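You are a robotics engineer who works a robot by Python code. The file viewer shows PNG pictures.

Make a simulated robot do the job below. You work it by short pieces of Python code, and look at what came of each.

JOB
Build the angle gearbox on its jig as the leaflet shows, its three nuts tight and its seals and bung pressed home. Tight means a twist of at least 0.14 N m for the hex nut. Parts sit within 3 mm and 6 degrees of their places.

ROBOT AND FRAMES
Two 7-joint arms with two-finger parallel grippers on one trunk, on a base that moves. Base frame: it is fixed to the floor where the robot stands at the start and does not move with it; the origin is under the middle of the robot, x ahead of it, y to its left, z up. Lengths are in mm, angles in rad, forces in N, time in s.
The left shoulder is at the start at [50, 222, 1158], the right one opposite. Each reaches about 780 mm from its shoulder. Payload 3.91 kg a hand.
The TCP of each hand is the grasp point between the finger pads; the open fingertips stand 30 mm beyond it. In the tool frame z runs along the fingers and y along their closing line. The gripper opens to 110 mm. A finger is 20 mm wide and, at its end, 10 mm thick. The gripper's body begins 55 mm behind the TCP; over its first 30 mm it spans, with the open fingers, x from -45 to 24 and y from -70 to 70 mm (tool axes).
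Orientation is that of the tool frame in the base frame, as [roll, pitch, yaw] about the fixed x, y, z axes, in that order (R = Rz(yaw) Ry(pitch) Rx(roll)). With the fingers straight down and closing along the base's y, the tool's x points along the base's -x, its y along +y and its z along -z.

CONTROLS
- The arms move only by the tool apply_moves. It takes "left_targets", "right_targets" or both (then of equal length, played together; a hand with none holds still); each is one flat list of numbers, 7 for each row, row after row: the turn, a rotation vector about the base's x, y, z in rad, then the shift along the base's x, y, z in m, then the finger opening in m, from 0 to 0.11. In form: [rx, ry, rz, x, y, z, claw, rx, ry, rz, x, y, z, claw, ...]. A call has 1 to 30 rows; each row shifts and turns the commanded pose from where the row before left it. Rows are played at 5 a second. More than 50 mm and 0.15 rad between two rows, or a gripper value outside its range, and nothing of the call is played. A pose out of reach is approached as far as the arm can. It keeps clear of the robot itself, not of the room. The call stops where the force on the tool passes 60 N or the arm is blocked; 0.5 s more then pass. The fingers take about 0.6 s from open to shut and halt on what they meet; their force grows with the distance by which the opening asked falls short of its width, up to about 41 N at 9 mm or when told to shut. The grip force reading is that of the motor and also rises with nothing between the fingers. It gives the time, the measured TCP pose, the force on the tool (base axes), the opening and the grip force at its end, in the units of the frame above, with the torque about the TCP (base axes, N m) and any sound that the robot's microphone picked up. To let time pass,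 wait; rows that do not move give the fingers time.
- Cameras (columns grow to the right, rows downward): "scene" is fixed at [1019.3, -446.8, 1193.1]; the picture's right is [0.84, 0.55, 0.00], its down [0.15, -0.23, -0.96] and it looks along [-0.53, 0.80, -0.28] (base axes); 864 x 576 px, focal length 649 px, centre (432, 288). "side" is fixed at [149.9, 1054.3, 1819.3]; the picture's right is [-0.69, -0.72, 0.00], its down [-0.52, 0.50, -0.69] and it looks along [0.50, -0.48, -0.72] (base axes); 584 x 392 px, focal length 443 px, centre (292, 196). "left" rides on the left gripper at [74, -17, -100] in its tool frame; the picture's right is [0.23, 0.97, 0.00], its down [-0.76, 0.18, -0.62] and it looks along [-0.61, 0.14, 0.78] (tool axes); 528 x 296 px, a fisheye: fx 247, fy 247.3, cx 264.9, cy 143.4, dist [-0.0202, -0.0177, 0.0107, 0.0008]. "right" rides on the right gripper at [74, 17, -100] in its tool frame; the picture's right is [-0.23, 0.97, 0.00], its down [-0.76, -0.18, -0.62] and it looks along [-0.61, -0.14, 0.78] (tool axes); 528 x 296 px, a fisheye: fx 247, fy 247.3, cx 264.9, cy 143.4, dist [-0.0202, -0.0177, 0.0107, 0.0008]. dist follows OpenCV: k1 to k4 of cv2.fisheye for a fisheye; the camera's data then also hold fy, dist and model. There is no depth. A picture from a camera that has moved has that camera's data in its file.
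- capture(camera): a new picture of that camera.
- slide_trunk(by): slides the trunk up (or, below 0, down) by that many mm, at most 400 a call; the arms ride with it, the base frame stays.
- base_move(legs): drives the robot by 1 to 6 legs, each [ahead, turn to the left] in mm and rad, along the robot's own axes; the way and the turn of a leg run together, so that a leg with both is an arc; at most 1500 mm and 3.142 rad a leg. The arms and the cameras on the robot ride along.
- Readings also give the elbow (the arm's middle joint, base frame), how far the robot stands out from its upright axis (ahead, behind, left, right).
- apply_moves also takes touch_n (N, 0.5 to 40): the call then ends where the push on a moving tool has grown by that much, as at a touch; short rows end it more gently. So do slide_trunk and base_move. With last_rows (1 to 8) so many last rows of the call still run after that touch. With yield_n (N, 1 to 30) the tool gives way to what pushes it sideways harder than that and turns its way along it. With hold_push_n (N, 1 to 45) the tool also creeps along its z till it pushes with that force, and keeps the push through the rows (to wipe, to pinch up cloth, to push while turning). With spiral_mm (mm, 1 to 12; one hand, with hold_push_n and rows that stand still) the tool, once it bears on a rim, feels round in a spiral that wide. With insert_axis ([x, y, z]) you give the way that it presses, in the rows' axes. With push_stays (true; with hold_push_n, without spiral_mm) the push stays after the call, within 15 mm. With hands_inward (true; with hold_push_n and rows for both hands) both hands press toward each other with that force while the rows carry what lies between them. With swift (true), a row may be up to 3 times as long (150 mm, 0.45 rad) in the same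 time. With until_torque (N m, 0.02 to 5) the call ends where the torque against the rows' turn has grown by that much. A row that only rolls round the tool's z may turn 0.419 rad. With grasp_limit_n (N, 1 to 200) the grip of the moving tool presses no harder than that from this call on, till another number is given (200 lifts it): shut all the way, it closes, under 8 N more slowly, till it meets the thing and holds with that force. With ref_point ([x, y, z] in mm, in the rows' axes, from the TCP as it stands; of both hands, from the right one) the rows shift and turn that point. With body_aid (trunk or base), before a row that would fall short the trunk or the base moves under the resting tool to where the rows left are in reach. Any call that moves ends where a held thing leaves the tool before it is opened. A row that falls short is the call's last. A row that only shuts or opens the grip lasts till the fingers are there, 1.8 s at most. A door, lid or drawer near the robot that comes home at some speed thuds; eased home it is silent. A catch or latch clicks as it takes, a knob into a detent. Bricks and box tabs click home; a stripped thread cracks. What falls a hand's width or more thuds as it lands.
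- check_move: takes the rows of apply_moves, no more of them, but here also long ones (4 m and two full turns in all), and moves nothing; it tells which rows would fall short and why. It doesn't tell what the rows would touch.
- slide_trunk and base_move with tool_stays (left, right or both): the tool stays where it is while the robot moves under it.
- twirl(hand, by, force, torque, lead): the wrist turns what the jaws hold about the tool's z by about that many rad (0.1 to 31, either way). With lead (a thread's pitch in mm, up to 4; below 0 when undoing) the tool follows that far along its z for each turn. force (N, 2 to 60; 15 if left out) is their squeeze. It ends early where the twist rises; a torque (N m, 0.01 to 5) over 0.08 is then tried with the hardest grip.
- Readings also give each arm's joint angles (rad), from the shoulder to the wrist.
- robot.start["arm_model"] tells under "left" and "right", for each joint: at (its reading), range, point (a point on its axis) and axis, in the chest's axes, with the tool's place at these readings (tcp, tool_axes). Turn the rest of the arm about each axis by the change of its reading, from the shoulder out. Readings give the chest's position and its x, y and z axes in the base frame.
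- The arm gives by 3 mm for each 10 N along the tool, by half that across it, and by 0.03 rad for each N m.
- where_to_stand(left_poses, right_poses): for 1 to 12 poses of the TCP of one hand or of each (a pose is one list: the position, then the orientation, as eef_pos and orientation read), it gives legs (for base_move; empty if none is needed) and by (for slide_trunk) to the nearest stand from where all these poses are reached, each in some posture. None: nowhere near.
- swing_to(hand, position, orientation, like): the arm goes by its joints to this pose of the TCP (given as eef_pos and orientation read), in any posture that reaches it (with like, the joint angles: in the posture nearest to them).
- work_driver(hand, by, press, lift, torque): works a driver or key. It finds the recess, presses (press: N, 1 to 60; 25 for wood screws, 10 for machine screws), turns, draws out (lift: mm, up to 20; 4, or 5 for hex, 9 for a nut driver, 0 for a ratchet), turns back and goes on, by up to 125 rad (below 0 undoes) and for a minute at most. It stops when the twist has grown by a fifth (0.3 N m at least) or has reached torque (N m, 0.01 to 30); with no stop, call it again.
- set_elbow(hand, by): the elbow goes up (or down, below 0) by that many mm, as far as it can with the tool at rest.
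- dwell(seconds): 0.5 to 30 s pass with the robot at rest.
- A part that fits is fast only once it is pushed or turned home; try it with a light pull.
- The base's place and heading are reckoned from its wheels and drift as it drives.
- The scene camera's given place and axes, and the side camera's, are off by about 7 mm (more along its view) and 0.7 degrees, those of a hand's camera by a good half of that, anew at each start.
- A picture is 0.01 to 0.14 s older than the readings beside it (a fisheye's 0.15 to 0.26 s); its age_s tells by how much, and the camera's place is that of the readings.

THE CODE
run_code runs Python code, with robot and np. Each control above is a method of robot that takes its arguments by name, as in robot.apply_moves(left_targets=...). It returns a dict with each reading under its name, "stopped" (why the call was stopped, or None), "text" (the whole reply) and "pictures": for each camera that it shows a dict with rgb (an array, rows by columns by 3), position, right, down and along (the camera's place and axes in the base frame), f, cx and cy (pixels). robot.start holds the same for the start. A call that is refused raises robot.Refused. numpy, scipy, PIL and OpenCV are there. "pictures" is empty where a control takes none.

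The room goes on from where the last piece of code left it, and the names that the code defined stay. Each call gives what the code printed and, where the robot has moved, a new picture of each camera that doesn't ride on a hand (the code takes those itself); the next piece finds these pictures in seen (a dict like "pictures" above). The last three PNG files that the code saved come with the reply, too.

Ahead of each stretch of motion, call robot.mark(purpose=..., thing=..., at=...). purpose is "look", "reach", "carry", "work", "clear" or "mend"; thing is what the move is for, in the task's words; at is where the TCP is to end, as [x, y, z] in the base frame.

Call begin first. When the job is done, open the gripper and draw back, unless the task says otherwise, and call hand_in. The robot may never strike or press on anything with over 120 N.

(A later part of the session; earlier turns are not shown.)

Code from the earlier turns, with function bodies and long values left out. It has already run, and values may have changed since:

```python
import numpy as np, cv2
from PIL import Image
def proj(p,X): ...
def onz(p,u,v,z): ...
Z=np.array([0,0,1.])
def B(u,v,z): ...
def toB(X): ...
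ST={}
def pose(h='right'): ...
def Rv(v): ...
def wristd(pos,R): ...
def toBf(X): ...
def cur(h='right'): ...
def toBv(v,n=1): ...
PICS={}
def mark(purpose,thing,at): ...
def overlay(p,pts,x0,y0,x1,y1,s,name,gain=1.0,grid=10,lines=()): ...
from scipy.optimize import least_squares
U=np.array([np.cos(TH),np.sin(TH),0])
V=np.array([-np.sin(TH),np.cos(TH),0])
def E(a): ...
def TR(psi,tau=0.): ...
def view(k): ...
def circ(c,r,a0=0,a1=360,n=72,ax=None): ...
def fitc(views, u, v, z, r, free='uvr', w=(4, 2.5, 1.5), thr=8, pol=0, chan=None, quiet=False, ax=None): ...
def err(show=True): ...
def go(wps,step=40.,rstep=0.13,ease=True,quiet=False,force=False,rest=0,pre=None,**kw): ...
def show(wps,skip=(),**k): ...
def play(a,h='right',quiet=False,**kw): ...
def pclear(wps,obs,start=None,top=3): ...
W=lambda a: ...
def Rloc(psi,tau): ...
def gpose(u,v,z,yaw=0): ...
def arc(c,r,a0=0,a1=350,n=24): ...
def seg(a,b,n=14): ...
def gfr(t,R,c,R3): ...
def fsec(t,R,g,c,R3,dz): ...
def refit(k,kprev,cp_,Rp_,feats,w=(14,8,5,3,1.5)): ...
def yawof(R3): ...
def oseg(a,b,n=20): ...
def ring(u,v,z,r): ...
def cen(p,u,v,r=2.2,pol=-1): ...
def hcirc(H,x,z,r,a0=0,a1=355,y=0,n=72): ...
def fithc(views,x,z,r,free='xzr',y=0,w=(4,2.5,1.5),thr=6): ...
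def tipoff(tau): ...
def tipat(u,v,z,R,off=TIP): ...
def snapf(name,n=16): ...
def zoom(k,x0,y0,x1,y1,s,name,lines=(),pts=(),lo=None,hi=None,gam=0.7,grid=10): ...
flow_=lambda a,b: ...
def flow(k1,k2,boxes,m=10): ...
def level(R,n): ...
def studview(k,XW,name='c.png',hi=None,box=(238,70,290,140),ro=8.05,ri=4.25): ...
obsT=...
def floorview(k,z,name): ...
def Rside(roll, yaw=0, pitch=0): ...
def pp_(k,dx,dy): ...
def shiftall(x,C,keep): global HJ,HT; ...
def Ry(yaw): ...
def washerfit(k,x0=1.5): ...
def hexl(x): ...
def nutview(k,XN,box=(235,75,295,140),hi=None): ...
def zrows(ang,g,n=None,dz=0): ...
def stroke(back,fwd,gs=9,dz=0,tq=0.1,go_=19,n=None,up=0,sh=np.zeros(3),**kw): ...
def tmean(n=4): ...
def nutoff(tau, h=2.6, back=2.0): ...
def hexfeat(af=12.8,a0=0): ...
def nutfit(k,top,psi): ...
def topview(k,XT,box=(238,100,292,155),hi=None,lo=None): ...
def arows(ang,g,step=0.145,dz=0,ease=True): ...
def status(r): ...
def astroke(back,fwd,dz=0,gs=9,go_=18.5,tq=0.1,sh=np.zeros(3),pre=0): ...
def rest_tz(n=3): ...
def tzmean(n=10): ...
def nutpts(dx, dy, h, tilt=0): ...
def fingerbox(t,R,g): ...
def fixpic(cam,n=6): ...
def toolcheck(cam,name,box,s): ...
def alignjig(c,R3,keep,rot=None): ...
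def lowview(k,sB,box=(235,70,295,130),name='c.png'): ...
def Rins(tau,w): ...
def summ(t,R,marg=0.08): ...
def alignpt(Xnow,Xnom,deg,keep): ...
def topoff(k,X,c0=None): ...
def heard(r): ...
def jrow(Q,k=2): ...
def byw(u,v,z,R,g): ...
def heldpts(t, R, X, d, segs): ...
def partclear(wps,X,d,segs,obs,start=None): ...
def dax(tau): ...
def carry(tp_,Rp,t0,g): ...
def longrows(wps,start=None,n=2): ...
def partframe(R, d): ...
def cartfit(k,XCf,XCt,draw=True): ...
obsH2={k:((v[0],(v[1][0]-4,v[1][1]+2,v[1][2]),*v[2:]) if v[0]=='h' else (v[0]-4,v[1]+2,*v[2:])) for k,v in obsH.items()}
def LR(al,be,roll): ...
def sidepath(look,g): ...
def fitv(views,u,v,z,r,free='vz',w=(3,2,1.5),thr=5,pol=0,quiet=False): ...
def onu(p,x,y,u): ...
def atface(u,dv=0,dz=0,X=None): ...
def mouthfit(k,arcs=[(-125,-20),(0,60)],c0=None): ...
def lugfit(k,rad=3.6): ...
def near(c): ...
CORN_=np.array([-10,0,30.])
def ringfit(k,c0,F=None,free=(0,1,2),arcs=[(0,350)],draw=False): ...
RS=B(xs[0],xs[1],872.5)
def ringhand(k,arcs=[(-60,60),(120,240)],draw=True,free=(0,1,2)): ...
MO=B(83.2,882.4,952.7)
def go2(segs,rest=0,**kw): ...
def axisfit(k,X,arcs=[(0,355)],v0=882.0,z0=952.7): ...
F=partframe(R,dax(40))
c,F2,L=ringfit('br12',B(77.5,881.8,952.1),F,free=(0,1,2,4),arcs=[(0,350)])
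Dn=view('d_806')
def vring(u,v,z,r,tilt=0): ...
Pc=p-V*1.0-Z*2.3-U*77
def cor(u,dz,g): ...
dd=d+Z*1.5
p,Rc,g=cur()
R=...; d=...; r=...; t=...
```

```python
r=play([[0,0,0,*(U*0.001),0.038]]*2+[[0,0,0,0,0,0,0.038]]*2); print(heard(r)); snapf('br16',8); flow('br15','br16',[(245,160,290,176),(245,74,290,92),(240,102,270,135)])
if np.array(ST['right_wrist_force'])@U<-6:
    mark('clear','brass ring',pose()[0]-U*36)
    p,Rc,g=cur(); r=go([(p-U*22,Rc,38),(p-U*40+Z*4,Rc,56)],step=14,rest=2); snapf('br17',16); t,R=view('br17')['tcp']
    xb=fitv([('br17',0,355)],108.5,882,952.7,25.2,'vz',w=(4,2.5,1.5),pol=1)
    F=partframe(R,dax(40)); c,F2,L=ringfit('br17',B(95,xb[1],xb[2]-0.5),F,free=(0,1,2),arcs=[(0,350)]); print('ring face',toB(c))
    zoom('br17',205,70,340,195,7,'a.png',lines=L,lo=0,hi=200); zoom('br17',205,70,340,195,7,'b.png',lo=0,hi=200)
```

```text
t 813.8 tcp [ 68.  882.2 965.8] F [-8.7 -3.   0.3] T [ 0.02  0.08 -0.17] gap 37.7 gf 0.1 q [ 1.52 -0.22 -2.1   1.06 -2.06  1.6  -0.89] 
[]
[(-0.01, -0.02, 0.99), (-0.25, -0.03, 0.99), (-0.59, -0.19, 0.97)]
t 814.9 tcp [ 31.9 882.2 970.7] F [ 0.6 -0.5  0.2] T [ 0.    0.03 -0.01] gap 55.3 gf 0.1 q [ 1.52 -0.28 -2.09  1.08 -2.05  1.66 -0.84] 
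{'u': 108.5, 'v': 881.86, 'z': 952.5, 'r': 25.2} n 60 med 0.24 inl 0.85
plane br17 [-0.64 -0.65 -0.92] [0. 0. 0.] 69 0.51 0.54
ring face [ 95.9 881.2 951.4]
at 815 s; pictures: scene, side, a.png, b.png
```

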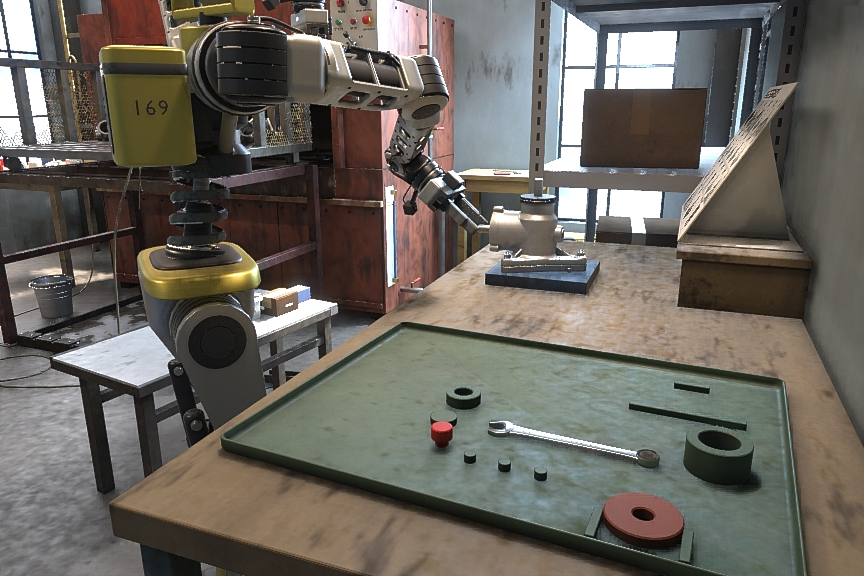

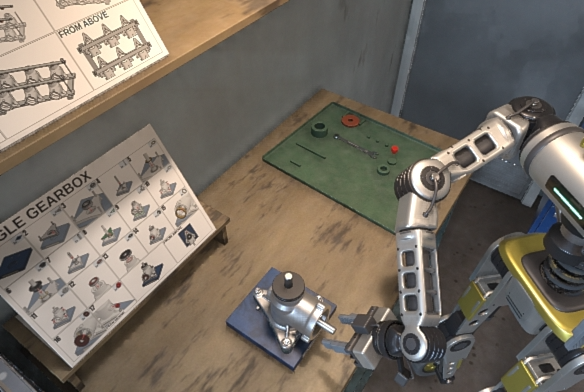

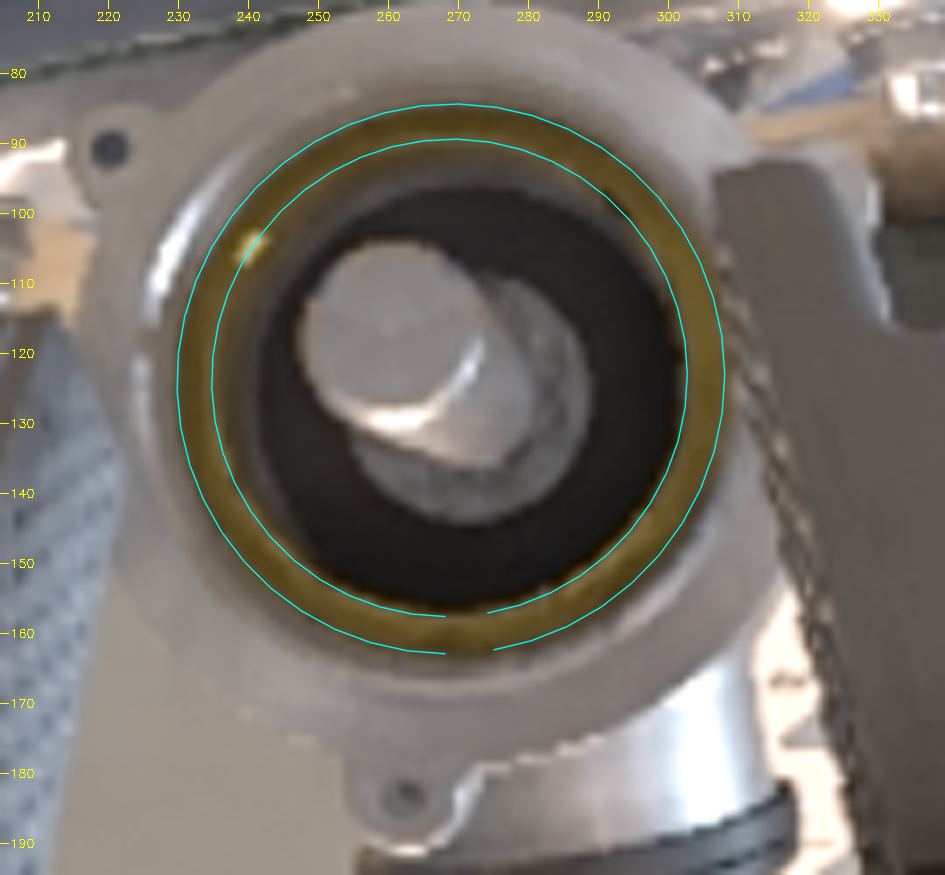

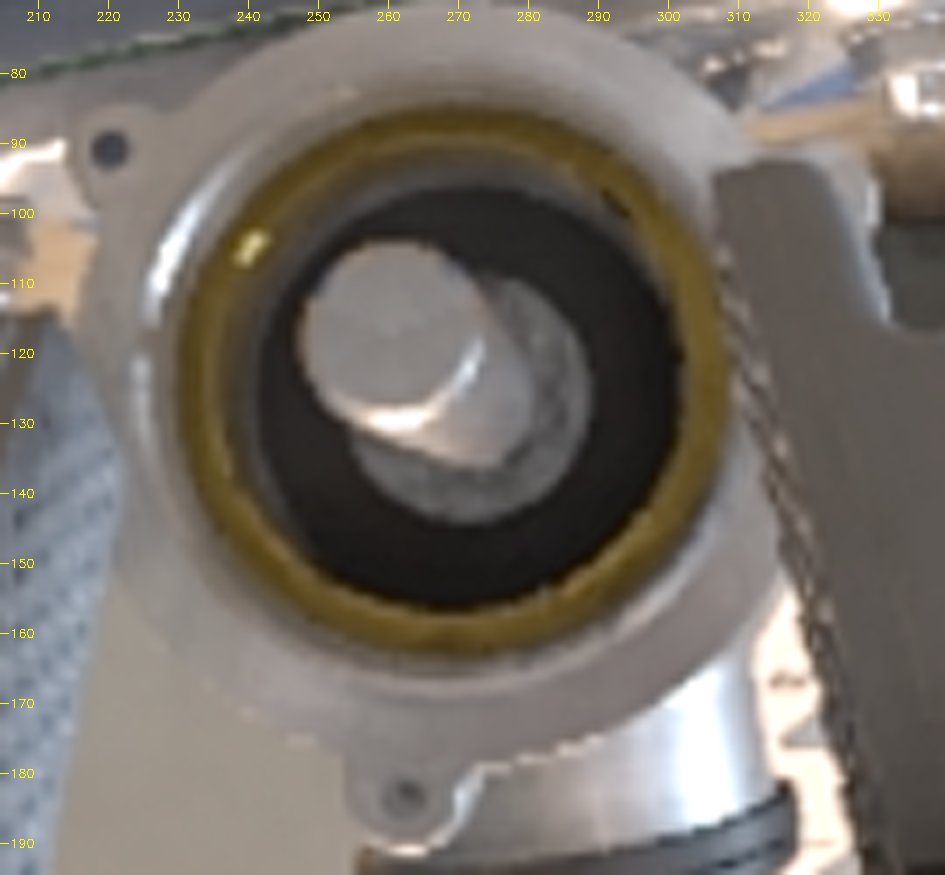

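```python
print(list(PICS.keys())[-20:])
print(toB(RS) if len(RS)==3 else RS, CORN_, toB(MO))
p,R=pose(); print(toB(p), cur()[2])
print(obsT.keys()); print(obsH2.keys())
```

```text
['s_779', 'ca12', 'br1', 'br2', 'br3', 'br4', 'br5', 'br6', 'br7', 'br8', 'br9', 'br10', 'br11', 'br12', 'd_806', 'br13', 'br14', 'br15', 'br16', 'br17']
[429.2 132.9 872.5] [-10.   0.  30.] [ 83.2 882.4 952.7]
[ 31.9 882.2 970.7] 56.0
dict_keys(['cshaft', 'cb', 'seal', 'wr', 'ring', 'N3', 'bung', 'peg'])
dict_keys(['neck', 'body', 'cone', 'shaft', 'boss', 'lugT', 'lugR', 'lugL', 'port', 'cap', 'pin'])
at 815 s; pictures: none, as the robot has not moved
```

```python
pS=fixpic('S0'); pD=fixpic('D0')
c=proj(pS,RS)[0]; print(c, proj(pS,B(230,191,883))[0], proj(pD,RS)[0], proj(pD,B(230,191,883))[0])
x0,y0=int(c[0]-50),int(c[1]-30)
overlay(pS,[],x0,y0,x0+100,y0+60,10,'a.png',lines=[circ(RS,31.9)])
Image.fromarray(pS['rgb']).save('b.png')
print(obsT)
for k in ['br1','br2','br3']:
    p=view(k); print(k,toB(p['tcp'][0]),proj(p,RS)[0].round())
```

```text
[642.7788058  511.99372075] [440.71341593 427.17224069] [349.47152192 120.38650052] [394.51895366 148.34457671]
{'cshaft': (488, 242, 8.6, 970), 'cb': (488, 242, 31.5, 909), 'seal': (430, 130, 31, 874), 'wr': (435, 226, 11, 873), 'ring': (345, 173.5, 31.5, 879), 'N3': (345.5, 124.3, 7.5, 870.5), 'bung': (230, 191, 10, 884), 'peg': (300, 173, 6, 871)}
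br1 [333.6 168.  932.3] [363.  56.]
br2 [332.3 168.8 905.6] [373.  44.]
br3 [331.9 168.6 902.7] [373.  42.]
at 815 s; pictures: a.png, b.png
```

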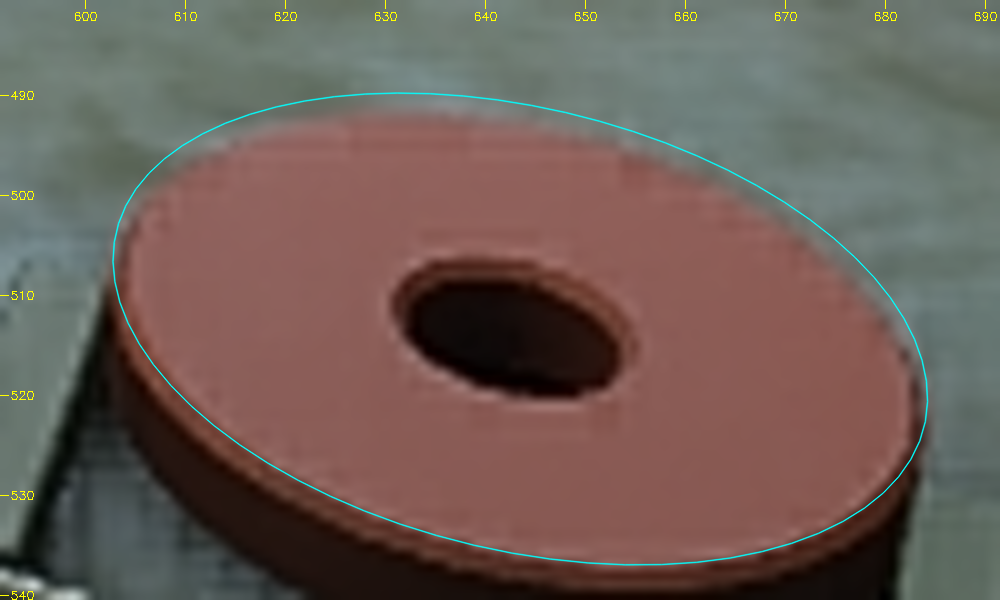

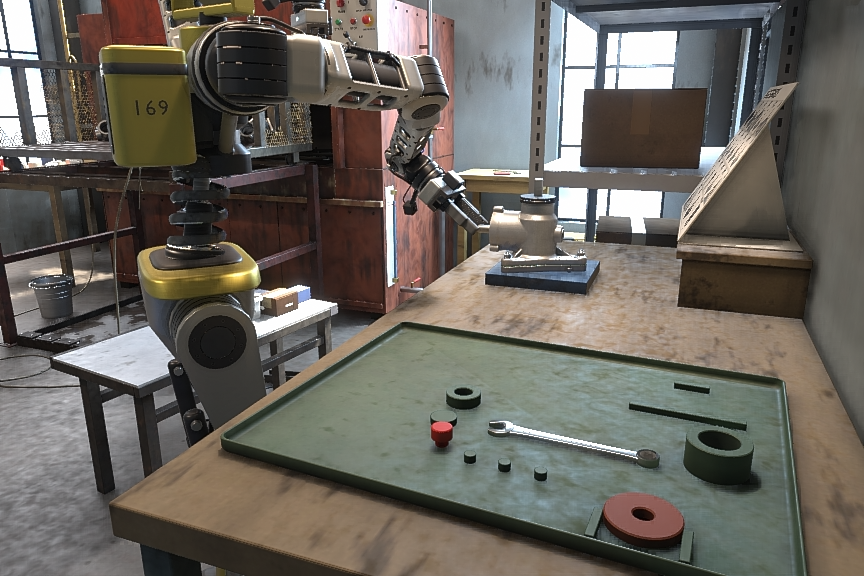

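```python
pS=fixpic('S0',12); PICS['s_815']=dict(pS)
zoom('s_815',570,480,710,576,8,'a.png',lo=0,hi=150,gam=0.6)
zoom('s_815',410,380,500,470,10,'b.png',lo=0,hi=200,gam=0.7)
zoom('br2',330,10,420,80,10,'c.png',lo=0,hi=220)
```

```text
at 815 s; pictures: a.png, b.png, c.png
```

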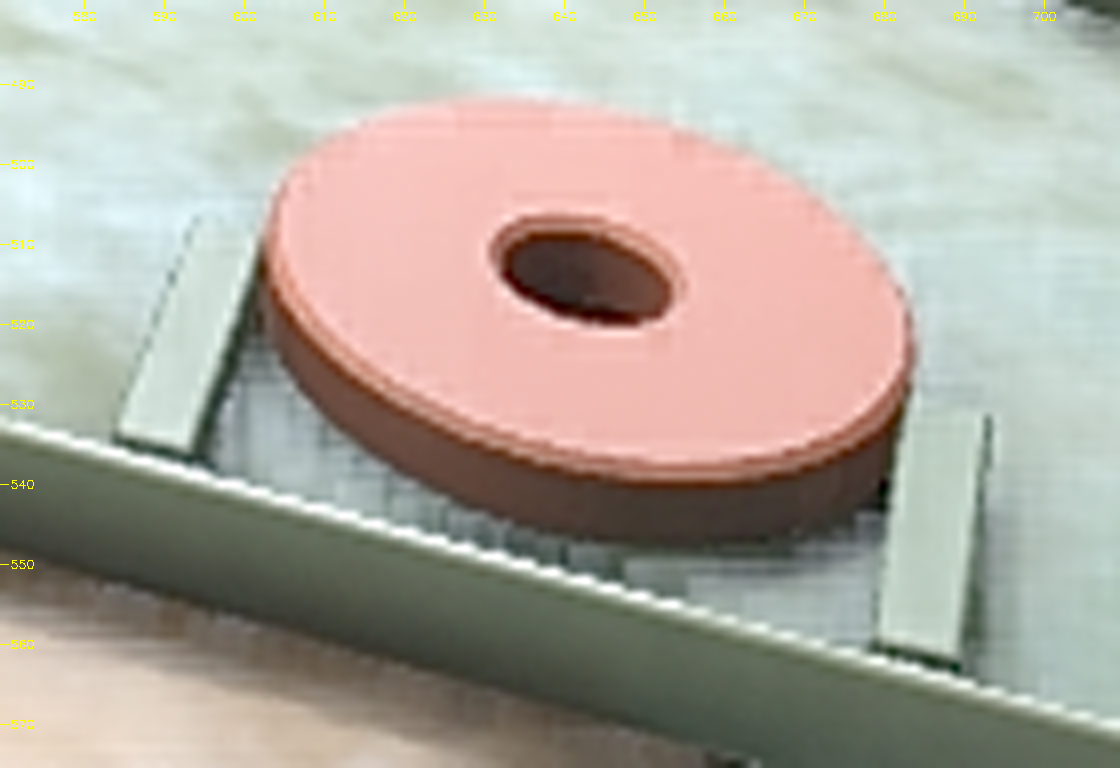

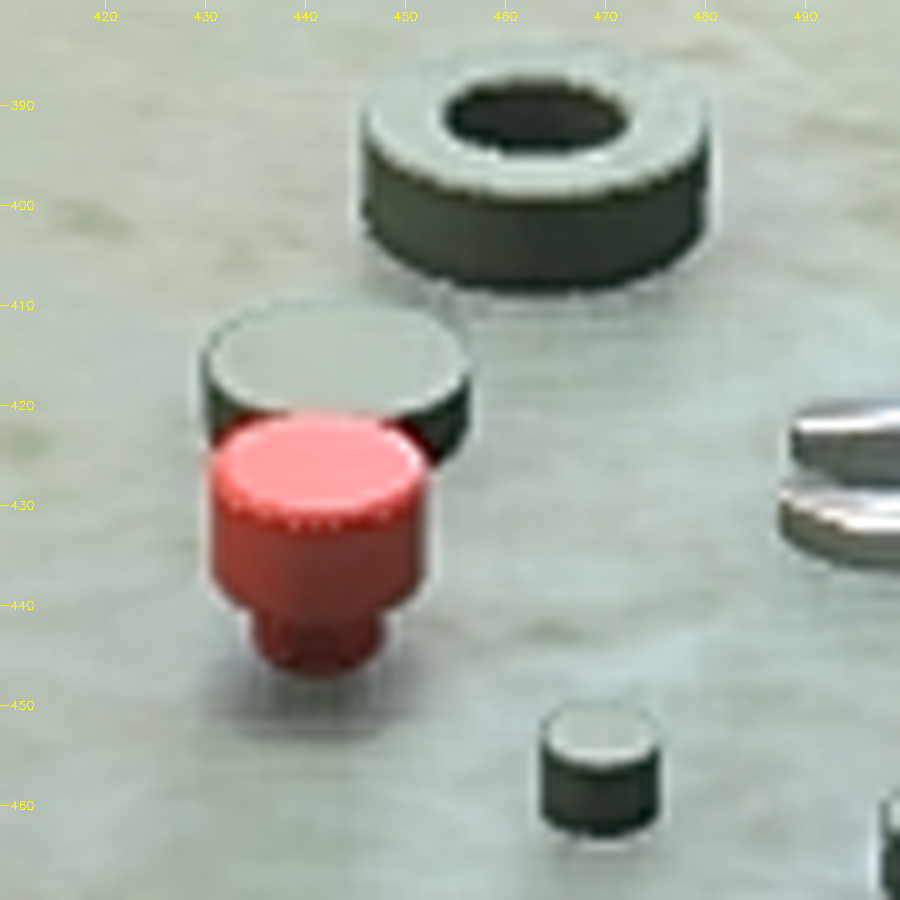

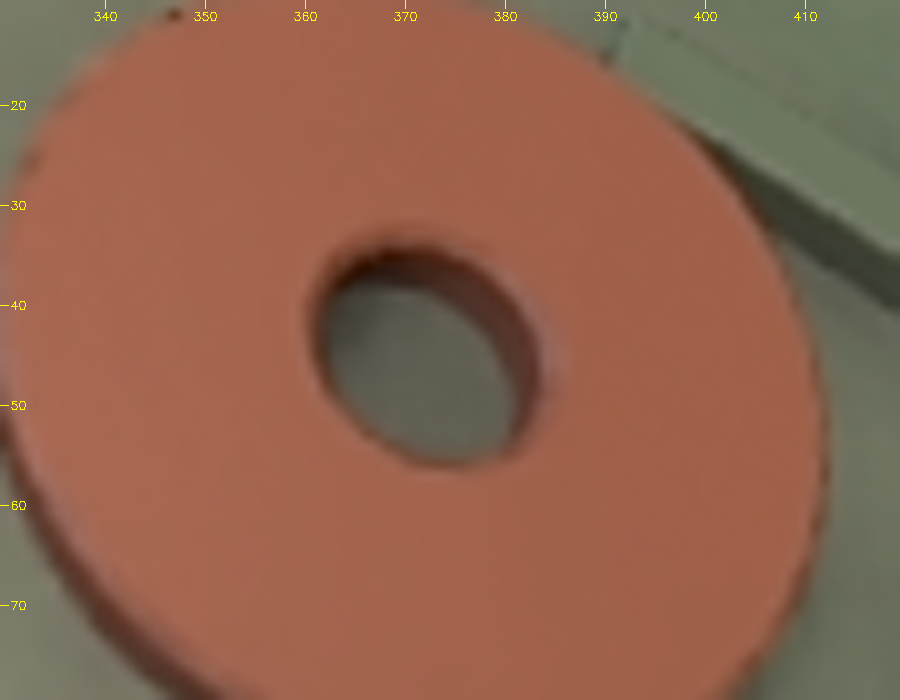

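```python
p,R,g=cur(); Rs=TR(42,40)
cS=RS-E(42)*0.5
hov=cS+Z*22-Rs@CORN_
wps=[(p-R[:,2]*40,R,60),byw(-125,790,1140,LR(8,42,168),70),byw(125,630,1160,LR(20,22,100),76),byw(290,320,1135,LR(36,34,25),76),(hov,Rs,76)]
show(wps); pclear(wps,obsH2); pclear(wps,{k:v for k,v in obsT.items() if k not in('cshaft',)},top=4)
print(robot.check_move(right_targets=longrows(wps))['text'][:600] if True else '')
```

```text
rows 29 worst 0.2 arm clear (101, 'tray') qend [ 2.39  1.94 -2.54  0.62 -0.85  1.01 -1.4 ] margin [0.58 0.08 0.03 0.46 0.72 0.27 1.6 ] maxwd 570 elbow z 1161
   hand clear (24, 'cart')
[(17.3, 'f-', 'pin', [26.0, 884.0, 974.0]), (22.1, 'f+', 'pin', [26.0, 884.0, 974.0]), (27.6, 'f+', 'boss', [26.0, 884.0, 974.0])]
[(21.0, 'f+', 'seal', [420.0, 125.0, 924.0]), (22.7, 'f-', 'seal', [420.0, 125.0, 924.0]), (24.6, 'f+', 'cb', [410.0, 238.0, 954.0]), (25.7, 'f-', 'ring', [420.0, 125.0, 924.0])]
every row is in reach
at 815 s; pictures: scene, side
```

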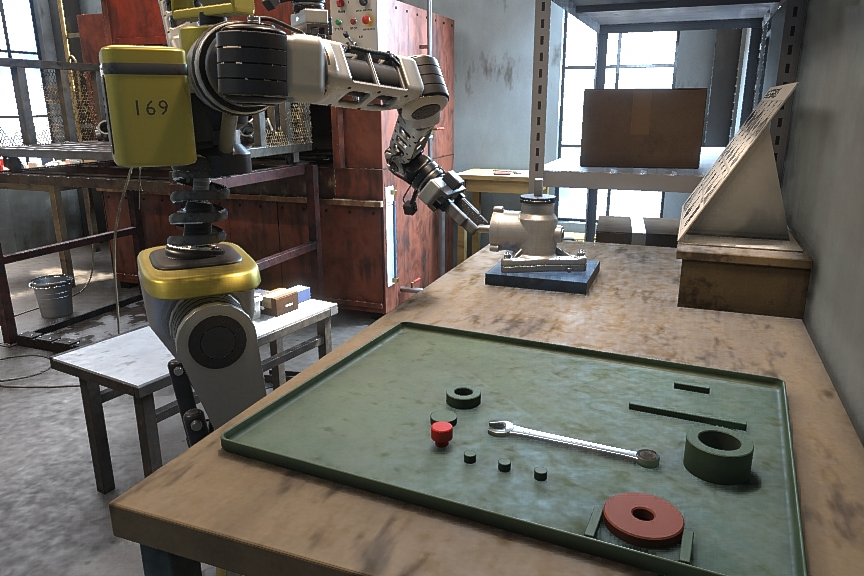

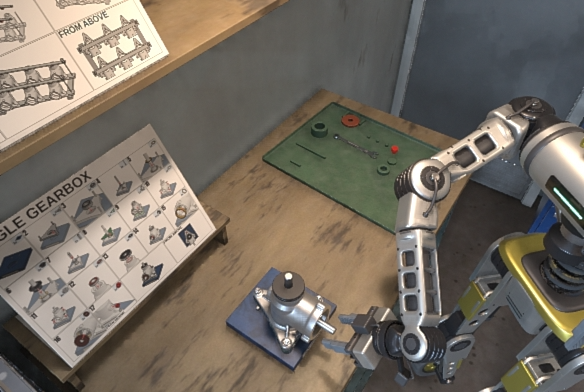

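```python
fin=cS-Z*6.5-Rs@CORN_
print(toB(fin), wristd(fin,Rs) if True else '')
w2=wps+[(fin,Rs,76)]
show(w2); print(robot.check_move(right_targets=longrows(w2))['text'][:600])
```

```text
[420.2 124.8 895.4] 579.5966512046332
rows 31 worst 0.2 arm clear (73, 'tray') qend [ 2.74  2.01 -2.54  0.46 -1.17  1.09 -1.45] margin [0.23 0.09 0.03 0.42 0.72 0.27 1.55] maxwd 580 elbow z 1129
   hand clear (32, 'cart')
every row is in reach
at 815 s; pictures: scene, side
```

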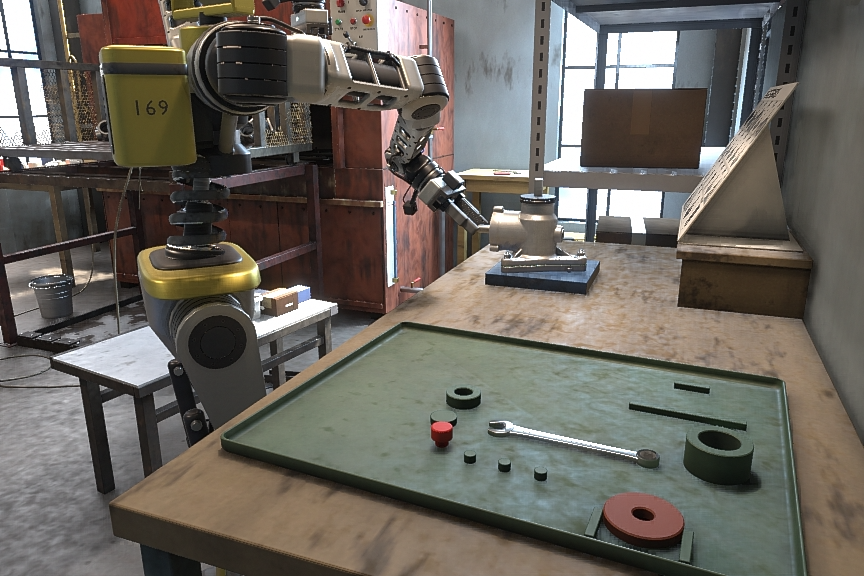

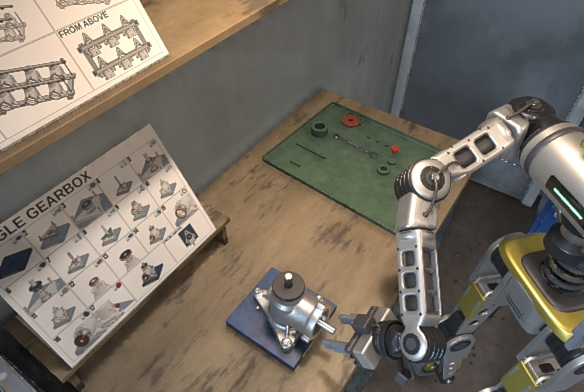

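```python
p,R,g=cur()
for psi,mid in [(42,(290,320,1135,LR(36,34,25))),(35,(290,320,1135,LR(30,34,25))),(-42,(230,350,1135,LR(-20,30,20))),(-42,(220,380,1150,LR(-15,28,40)))]:
    Rs=TR(psi,40); cS=RS-E(psi)*0.5
    hov=cS+Z*22-Rs@CORN_; fin=cS-Z*6.5-Rs@CORN_
    w2=[(p-R[:,2]*40,R,60),byw(-125,790,1140,LR(8,42,168),70),byw(125,630,1160,LR(20 if psi>0 else 10,22,100),76),byw(*mid,76),(hov,Rs,76),(fin,Rs,76)]
    print(psi); show(w2); print(robot.check_move(right_targets=longrows(w2))['text'][:300])
```

```text
42
rows 31 worst 0.2 arm clear (73, 'tray') qend [ 2.74  2.01 -2.54  0.46 -1.17  1.09 -1.45] margin [0.23 0.09 0.03 0.42 0.72 0.27 1.55] maxwd 580 elbow z 1129
   hand clear (32, 'cart')
every row is in reach
35
rows 31 worst 0.3 arm clear (73, 'tray') qend [ 2.44  2.02 -2.54  0.69 -0.97  0.88 -1.27] margin [0.53 0.09 0.03 0.46 0.71 0.27 1.73] maxwd 565 elbow z 1142
   hand clear (34, 'cart')
every row is in reach
-42
rows 36 worst 0.2 arm clear (73, 'tray') qend [ 1.55  1.67 -2.33  1.26 -2.28  0.72  1.8 ] margin [1.34 0.08 0.24 0.32 0.51 0.26 1.2 ] maxwd 522 elbow z 1227
   hand clear (36, 'cartb')
every row is in reach
-42
rows 36 worst 0.2 arm clear (73, 'tray') qend [ 1.66  1.68 -2.41  1.26 -2.29  0.74  1.78] margin [1.29 0.08 0.15 0.32 0.54 0.26 1.22] maxwd 522 elbow z 1225
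   hand clear (36, 'jboss')
every row is in reach
at 815 s; pictures: scene, side
```

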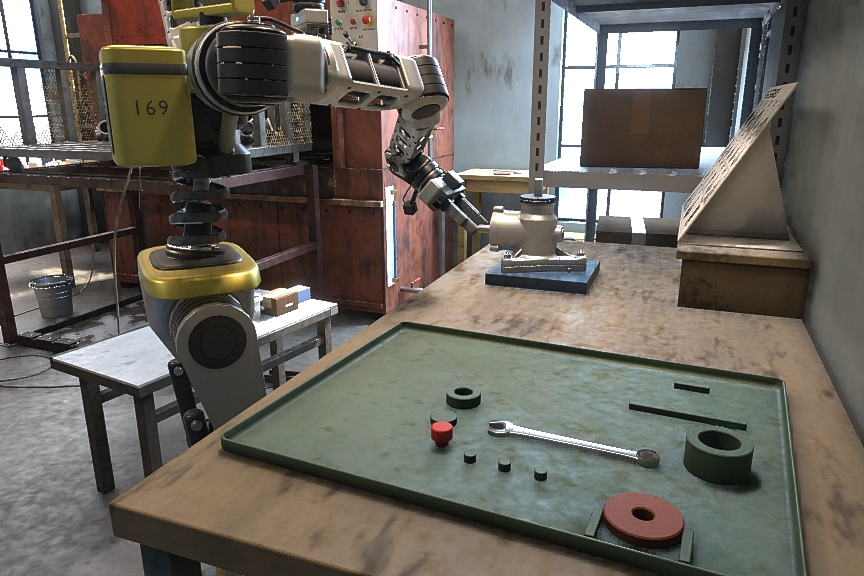

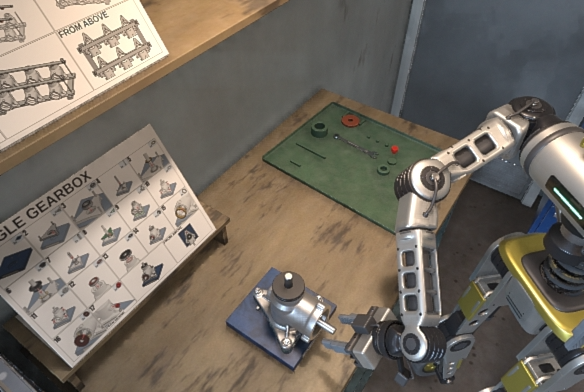

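```python
p,R,g=cur(); PSI=36; Rs=TR(PSI,40); cS=RS-E(PSI)*0.5
hov=cS+Z*20-Rs@CORN_
wps=[(p-R[:,2]*40,R,60),byw(-125,790,1140,LR(8,42,168),70),byw(125,630,1160,LR(20,22,100),74),byw(285,320,1138,LR(31,34,25),74),(hov,Rs,74)]
show(wps); pclear(wps,obsH2); pclear(wps,{k:v for k,v in obsT.items() if k not in('cshaft',)},top=4)
mark('reach','red seal',cS-Z*6-Rs@CORN_)
r=go(wps,rest=3); err()
p_=snapf('rs1',8); Image.fromarray(p_['rgb'].astype(np.uint8)).resize((1056,592)).save('a.png')
```

```text
rows 29 worst 0.3 arm clear (99, 'tray') qend [ 2.19  1.96 -2.47  0.77 -0.78  0.85 -1.28] margin [0.78 0.08 0.1  0.45 0.71 0.27 1.73] maxwd 558 elbow z 1172
   hand clear (28, 'cart')
[(17.3, 'f-', 'pin', [26.0, 884.0, 974.0]), (22.1, 'f+', 'pin', [26.0, 884.0, 974.0]), (27.5, 'f+', 'boss', [26.0, 884.0, 974.0])]
[(18.8, 'f+', 'seal', [419.0, 126.0, 922.0]), (20.5, 'f-', 'seal', [419.0, 126.0, 922.0]), (28.1, 'f-', 'ring', [419.0, 126.0, 922.0]), (29.7, 'f+', 'cb', [407.0, 248.0, 959.0])]
t 821.9 tcp [420.9 125.6 923.7] F [ 0.1 -1.  -0.4] T [0.01 0.03 0.  ] gap 74.5 gf 0.1 q [ 2.22  1.95 -2.48  0.75 -0.79  0.86 -1.28] 
meas [420.  124.6 922.8] [36.01 40.26 -0.06] err [ 0.6 -1.2  0.9] [ 0.0036 -0.0031  0.0002]
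at 822 s; pictures: scene, side, a.png
```

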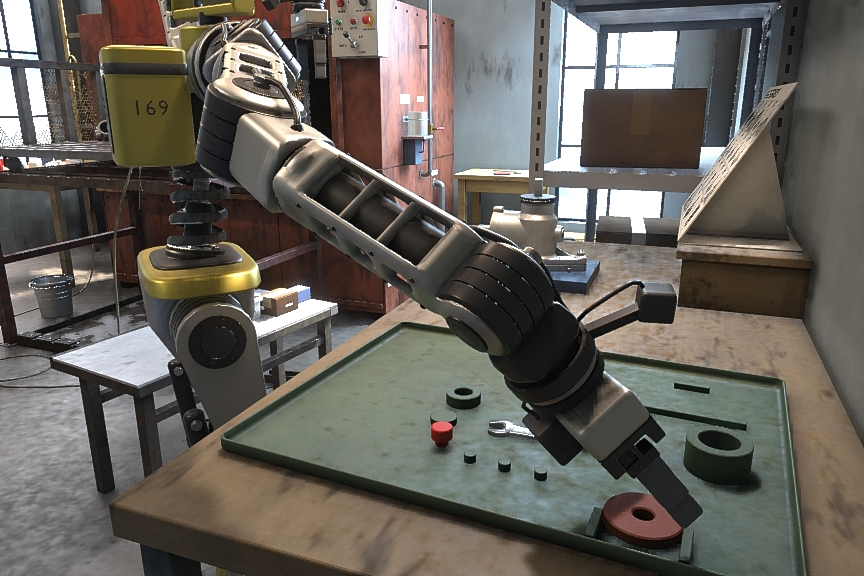

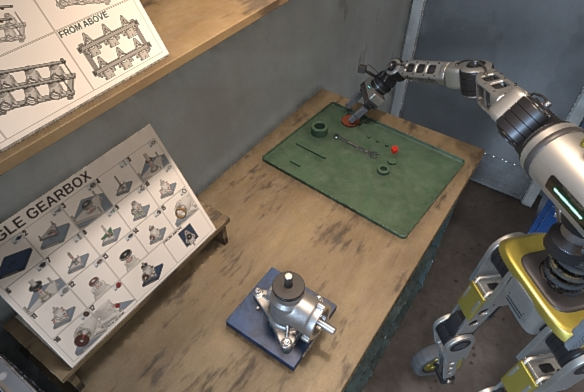

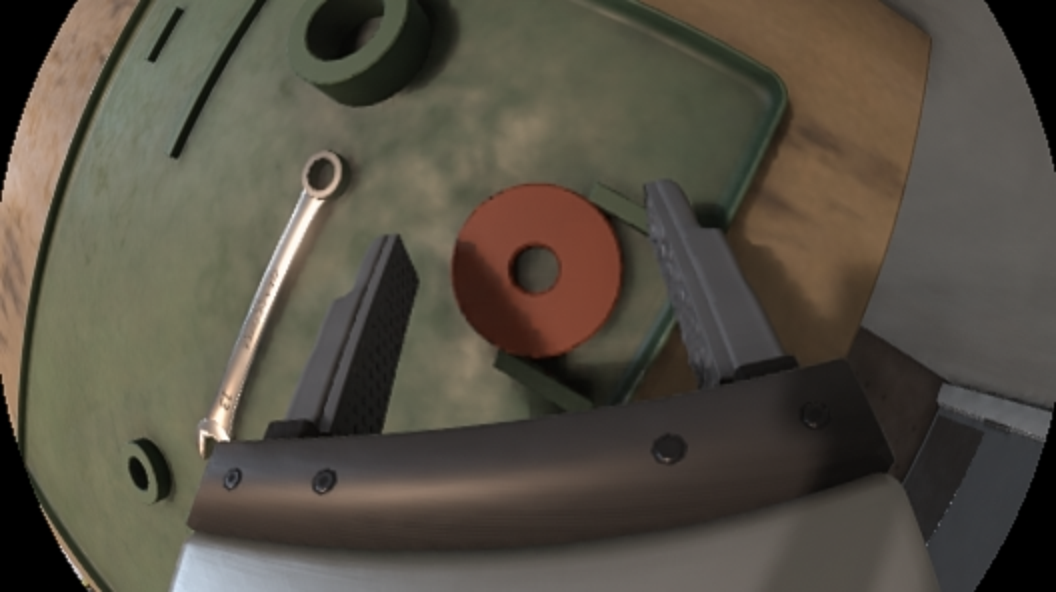

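```python
x1=fitc(['rs1'],429.2,132.9,872.0,31.9,'uvr',thr=5)
x2=fitc(['rs1'],x1[0],x1[1],872.0,9,'uvr',w=(2.5,1.5),thr=5)
x3=fitc(['rs1','br1','br2','br3'],x1[0],x1[1],872.0,9,'uvzr',w=(2.5,1.5),thr=5)
x4=fitc(['rs1','br1'],x1[0],x1[1],872.0,31.9,'uvzr',w=(2.5,1.5),thr=5)
c=B(x1[0],x1[1],866); y=Rs[:,1]; e=E(PSI)
L=[circ(B(*x1[:3]),x1[3])]
for s in(1,-1):
    L.append(np.array([c+y*s*37-e*2,c+y*s*48-e*2,c+y*s*48+e*2,c+y*s*37+e*2,c+y*s*37-e*2]))
    c2=c+Z*7; L.append(np.array([c2+y*s*37-e*6,c2+y*s*48-e*6,c2+y*s*48+e*8,c2+y*s*37+e*8,c2+y*s*37-e*6]))
zoom('rs1',190,70,390,220,5,'a.png',lines=L,lo=0,hi=200)
```

```text
{'u': 427.02, 'v': 132.98, 'z': 872.0, 'r': 31.29} n 70 med 0.33 inl 0.74
{'u': 426.98, 'v': 132.36, 'z': 872.0, 'r': 9.73} n 68 med 0.22 inl 0.93
{'u': 427.21, 'v': 133.06, 'z': 874.12, 'r': 8.83} n 276 med 0.41 inl 0.64
{'u': 427.08, 'v': 133.02, 'z': 871.96, 'r': 31.31} n 112 med 0.35 inl 0.67
at 822 s; pictures: a.png
```

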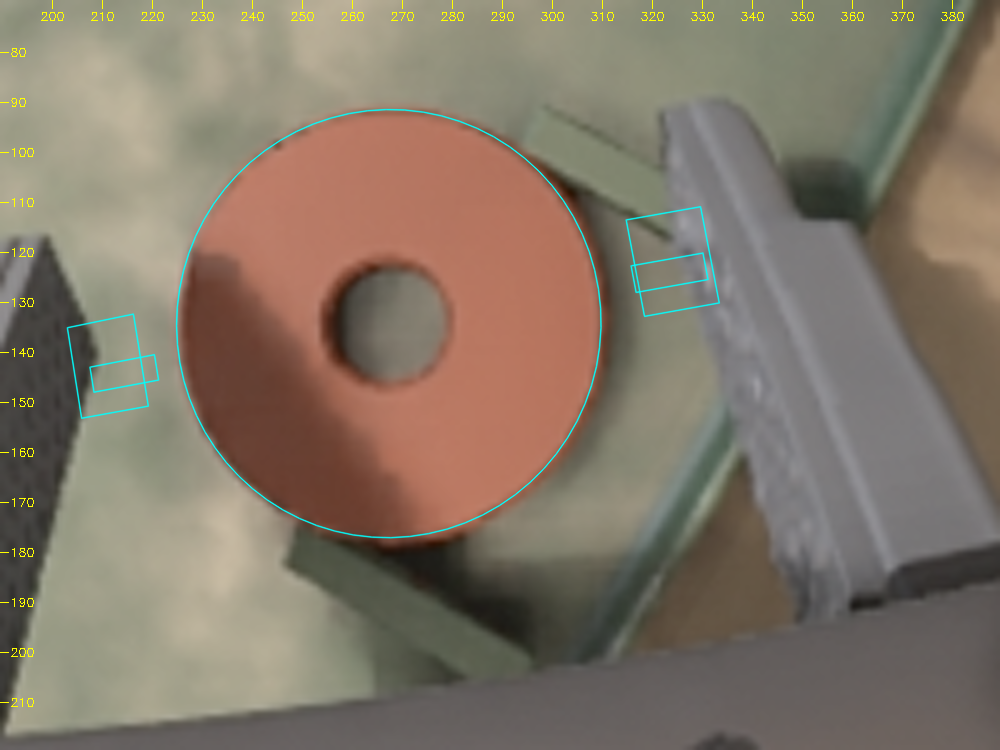

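```python
def tri2(obs):
    def res(X): return np.concatenate([proj(view(k),X)[0]-np.array(px) for k,px in obs])
    s=least_squares(res,B(430,130,870)); return toB(s.x),s.fun.round(2)
print(tri2([('rs1',(298.5,90.5)),('s_815',(693.2,531.3))]))
print(tri2([('rs1',(246.5,182.5)),('s_815',(593.5,506.5))]))
print(tri2([('rs1',(298.5,90.5)),('br2',(392,12))]))
zoom('br1',310,0,430,100,8,'a.png',lo=0,hi=200)
zoom('rs1',270,70,390,220,6,'b.png',lo=0,hi=160)
```

```text
(array([467.3, 125.8, 868.8]), array([ 0.44, -1.23, -1.29,  0.19]))
(array([388.9, 130.7, 869.6]), array([ 0.64, -1.08, -1.25, -0.46]))
(array([466.1, 125.9, 870.7]), array([-0.4 , -0.49,  0.41,  0.52]))
at 822 s; pictures: a.png, b.png
```

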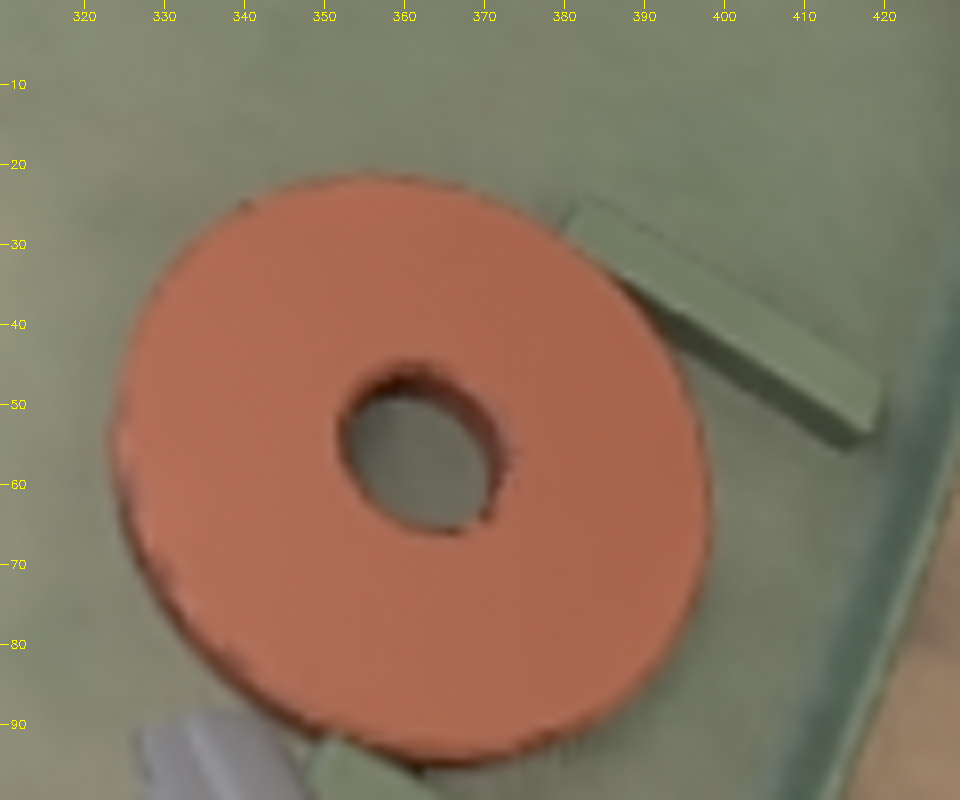

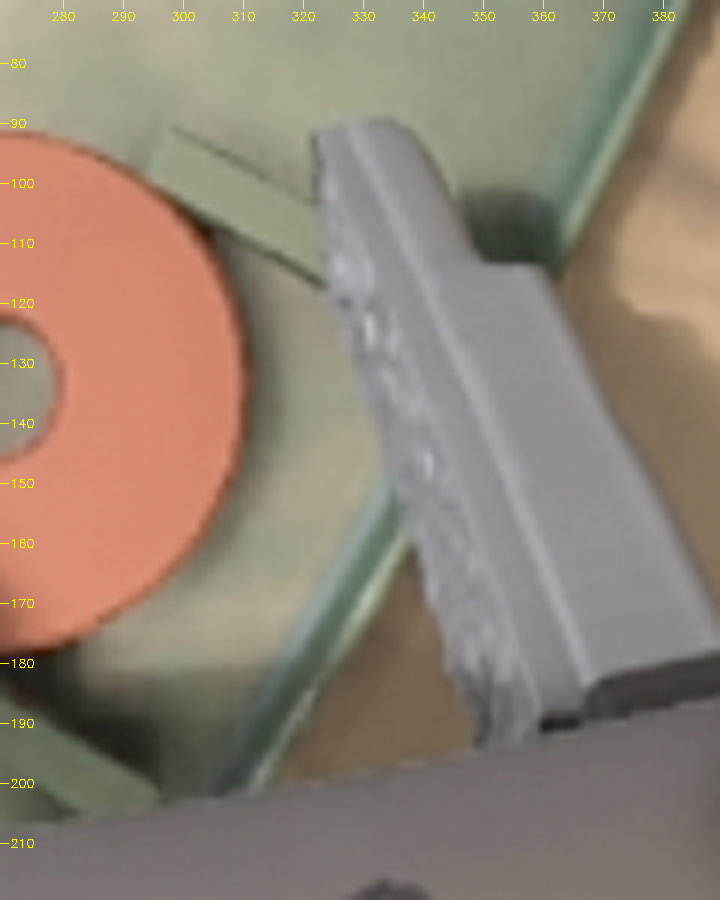

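```python
p1=view('rs1'); pb=view('br1')
for z in(864,868,870,872): print(z,'rail top corner',toB(onz(pb,419,53.5,z)),'bottom',toB(onz(pb,415.3,56,z)))
print('rail inner edge',[toB(onz(p1,*px,870.5)) for px in[(296,99.5),(310,108.5),(322,116)]])
for z in(872,876): print(z,'rim top',[toB(onz(p1,*px,z)) for px in[(366,106),(375,84),(337,158),(313,198)]])
print('rim base',[toB(onz(p1,*px,864)) for px in[(359,100),(368,80),(327,162),(307,195)]])
print(tri2([('rs1',(366,106)),('br1',(424,60))]))
pS=view('s_815')
for z in(870,872,874,876,878): print(z,[toB(onz(pS,*px,z)) for px in[(600,540),(650,554),(700,568)]])
xs=fitc(['rs1'],427,132.5,871.5,31.9,'uvr',thr=5,chan=(1,-1,0)); xh=fitc(['rs1'],427,132.5,870,9,'uvr',thr=5,w=(2.5,1.5),chan=(1,-1,0))
xs2=fitc(['rs1','br1','br2'],427,132.5,871.5,31.9,'uvzr',thr=5,chan=(1,-1,0))
```

```text
864 rail top corner [463.2  83.9 864. ] bottom [458.7  86.8 864. ]
868 rail top corner [460.8  85.3 868. ] bottom [456.3  88.1 868. ]
870 rail top corner [459.6  86.  870. ] bottom [455.1  88.8 870. ]
872 rail top corner [458.3  86.6 872. ] bottom [453.9  89.4 872. ]
rail inner edge [array([459. , 124.3, 870.5]), array([457.4, 112.3, 870.5]), array([456.2, 102.1, 870.5])]
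872 rim top [array([477.5,  75.5, 872. ]), array([496.5,  75.4, 872. ]), array([433.7,  79.3, 872. ]), array([400.3,  81.9, 872. ])]
876 rim top [array([476.4,  76.2, 876. ]), array([494.9,  76.1, 876. ]), array([433.6,  80. , 876. ]), array([400.9,  82.4, 876. ])]
rim base [array([481.4,  81. , 864. ]), array([499.7,  80.4, 864. ]), array([427.9,  83.7, 864. ]), array([399. ,  85.9, 864. ])]
(array([492.6,  61.9, 811.9]), array([ 2.12,  2.6 , -2.6 , -2.87]))
870 [array([400.9,  87.4, 870. ]), array([438. ,  84.3, 870. ]), array([472.9,  81.3, 870. ])]
872 [array([401.1,  84.6, 872. ]), array([438. ,  81.5, 872. ]), array([472.7,  78.6, 872. ])]
874 [array([401.3,  81.9, 874. ]), array([438. ,  78.8, 874. ]), array([472.5,  75.9, 874. ])]
876 [array([401.5,  79.1, 876. ]), array([438. ,  76.1, 876. ]), array([472.3,  73.2, 876. ])]
878 [array([401.8,  76.4, 878. ]), array([438. ,  73.4, 878. ]), array([472. ,  70.5, 878. ])]
{'u': 426.78, 'v': 132.54, 'z': 871.5, 'r': 31.79} n 70 med 0.18 inl 0.93
{'u': 427.03, 'v': 132.51, 'z': 870.0, 'r': 8.66} n 71 med 0.27 inl 0.93
{'u': 427.83, 'v': 133.0, 'z': 874.28, 'r': 31.53} n 187 med 0.36 inl 0.74
at 822 s; pictures: none, as the robot has not moved
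```

```python
PSI=24; Rs=TR(PSI,40); RS=B(427.3,132.7,873.5); cS=RS-E(PSI)*0.5
t1=cS+Z*3.5-Rs@CORN_
r=go([(t1,Rs,72)],step=12,rstep=0.08,rest=3); err()
def sealrel(k,draw=True):
    p=view(k); t,R=p['tcp']
    xs=fitc([k],*toBf(RS)[:2],873.0,31.5,'uvr',thr=5,chan=(1,-1,0)); xh=fitc([k],xs[0],xs[1],871,8.7,'uvr',thr=5,w=(2.5,1.5),chan=(1,-1,0))
    co=t+R@CORN_; d=B(*xs[:3])-co; print('corner',toB(co),'seal-corner: along E',round(d@E(PSI),2),'along y',round(d@R[:,1],2),'z',round(d[2],2))
    if draw: zoom(k,180,60,380,210,5,'a.png',lines=[circ(B(*xs[:3]),xs[3])],lo=0,hi=200)
    return xs
snapf('rs2',8); xs=sealrel('rs2')
x=fitc(['rs1','rs2'],xs[0],xs[1],873,31.5,'uvzr',thr=5,chan=(1,-1,0))
```

```text
t 823.2 tcp [417.2 127.9 906.6] F [-1.   0.7  0.7] T [ 0.02 -0.    0.03] gap 72.4 gf 0.2 q [ 2.05  1.99 -2.45  0.96 -0.83  0.58 -1.  ] 
meas [414.9 127.2 908.5] [24.06 40.21 -0.01] err [-1.3 -0.6  2.1] [ 0.0017 -0.0032  0.001 ]
{'u': 426.39, 'v': 132.57, 'z': 873.0, 'r': 31.78} n 72 med 0.19 inl 0.92
{'u': 426.41, 'v': 132.62, 'z': 871.0, 'r': 8.57} n 72 med 0.15 inl 1.0
corner [425.6 132.  879.1] seal-corner: along E 0.98 along y -0.24 z -6.09
{'u': 426.61, 'v': 132.7, 'z': 871.36, 'r': 31.96} n 142 med 0.24 inl 0.83
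at 823 s; pictures: scene, side, a.png
```

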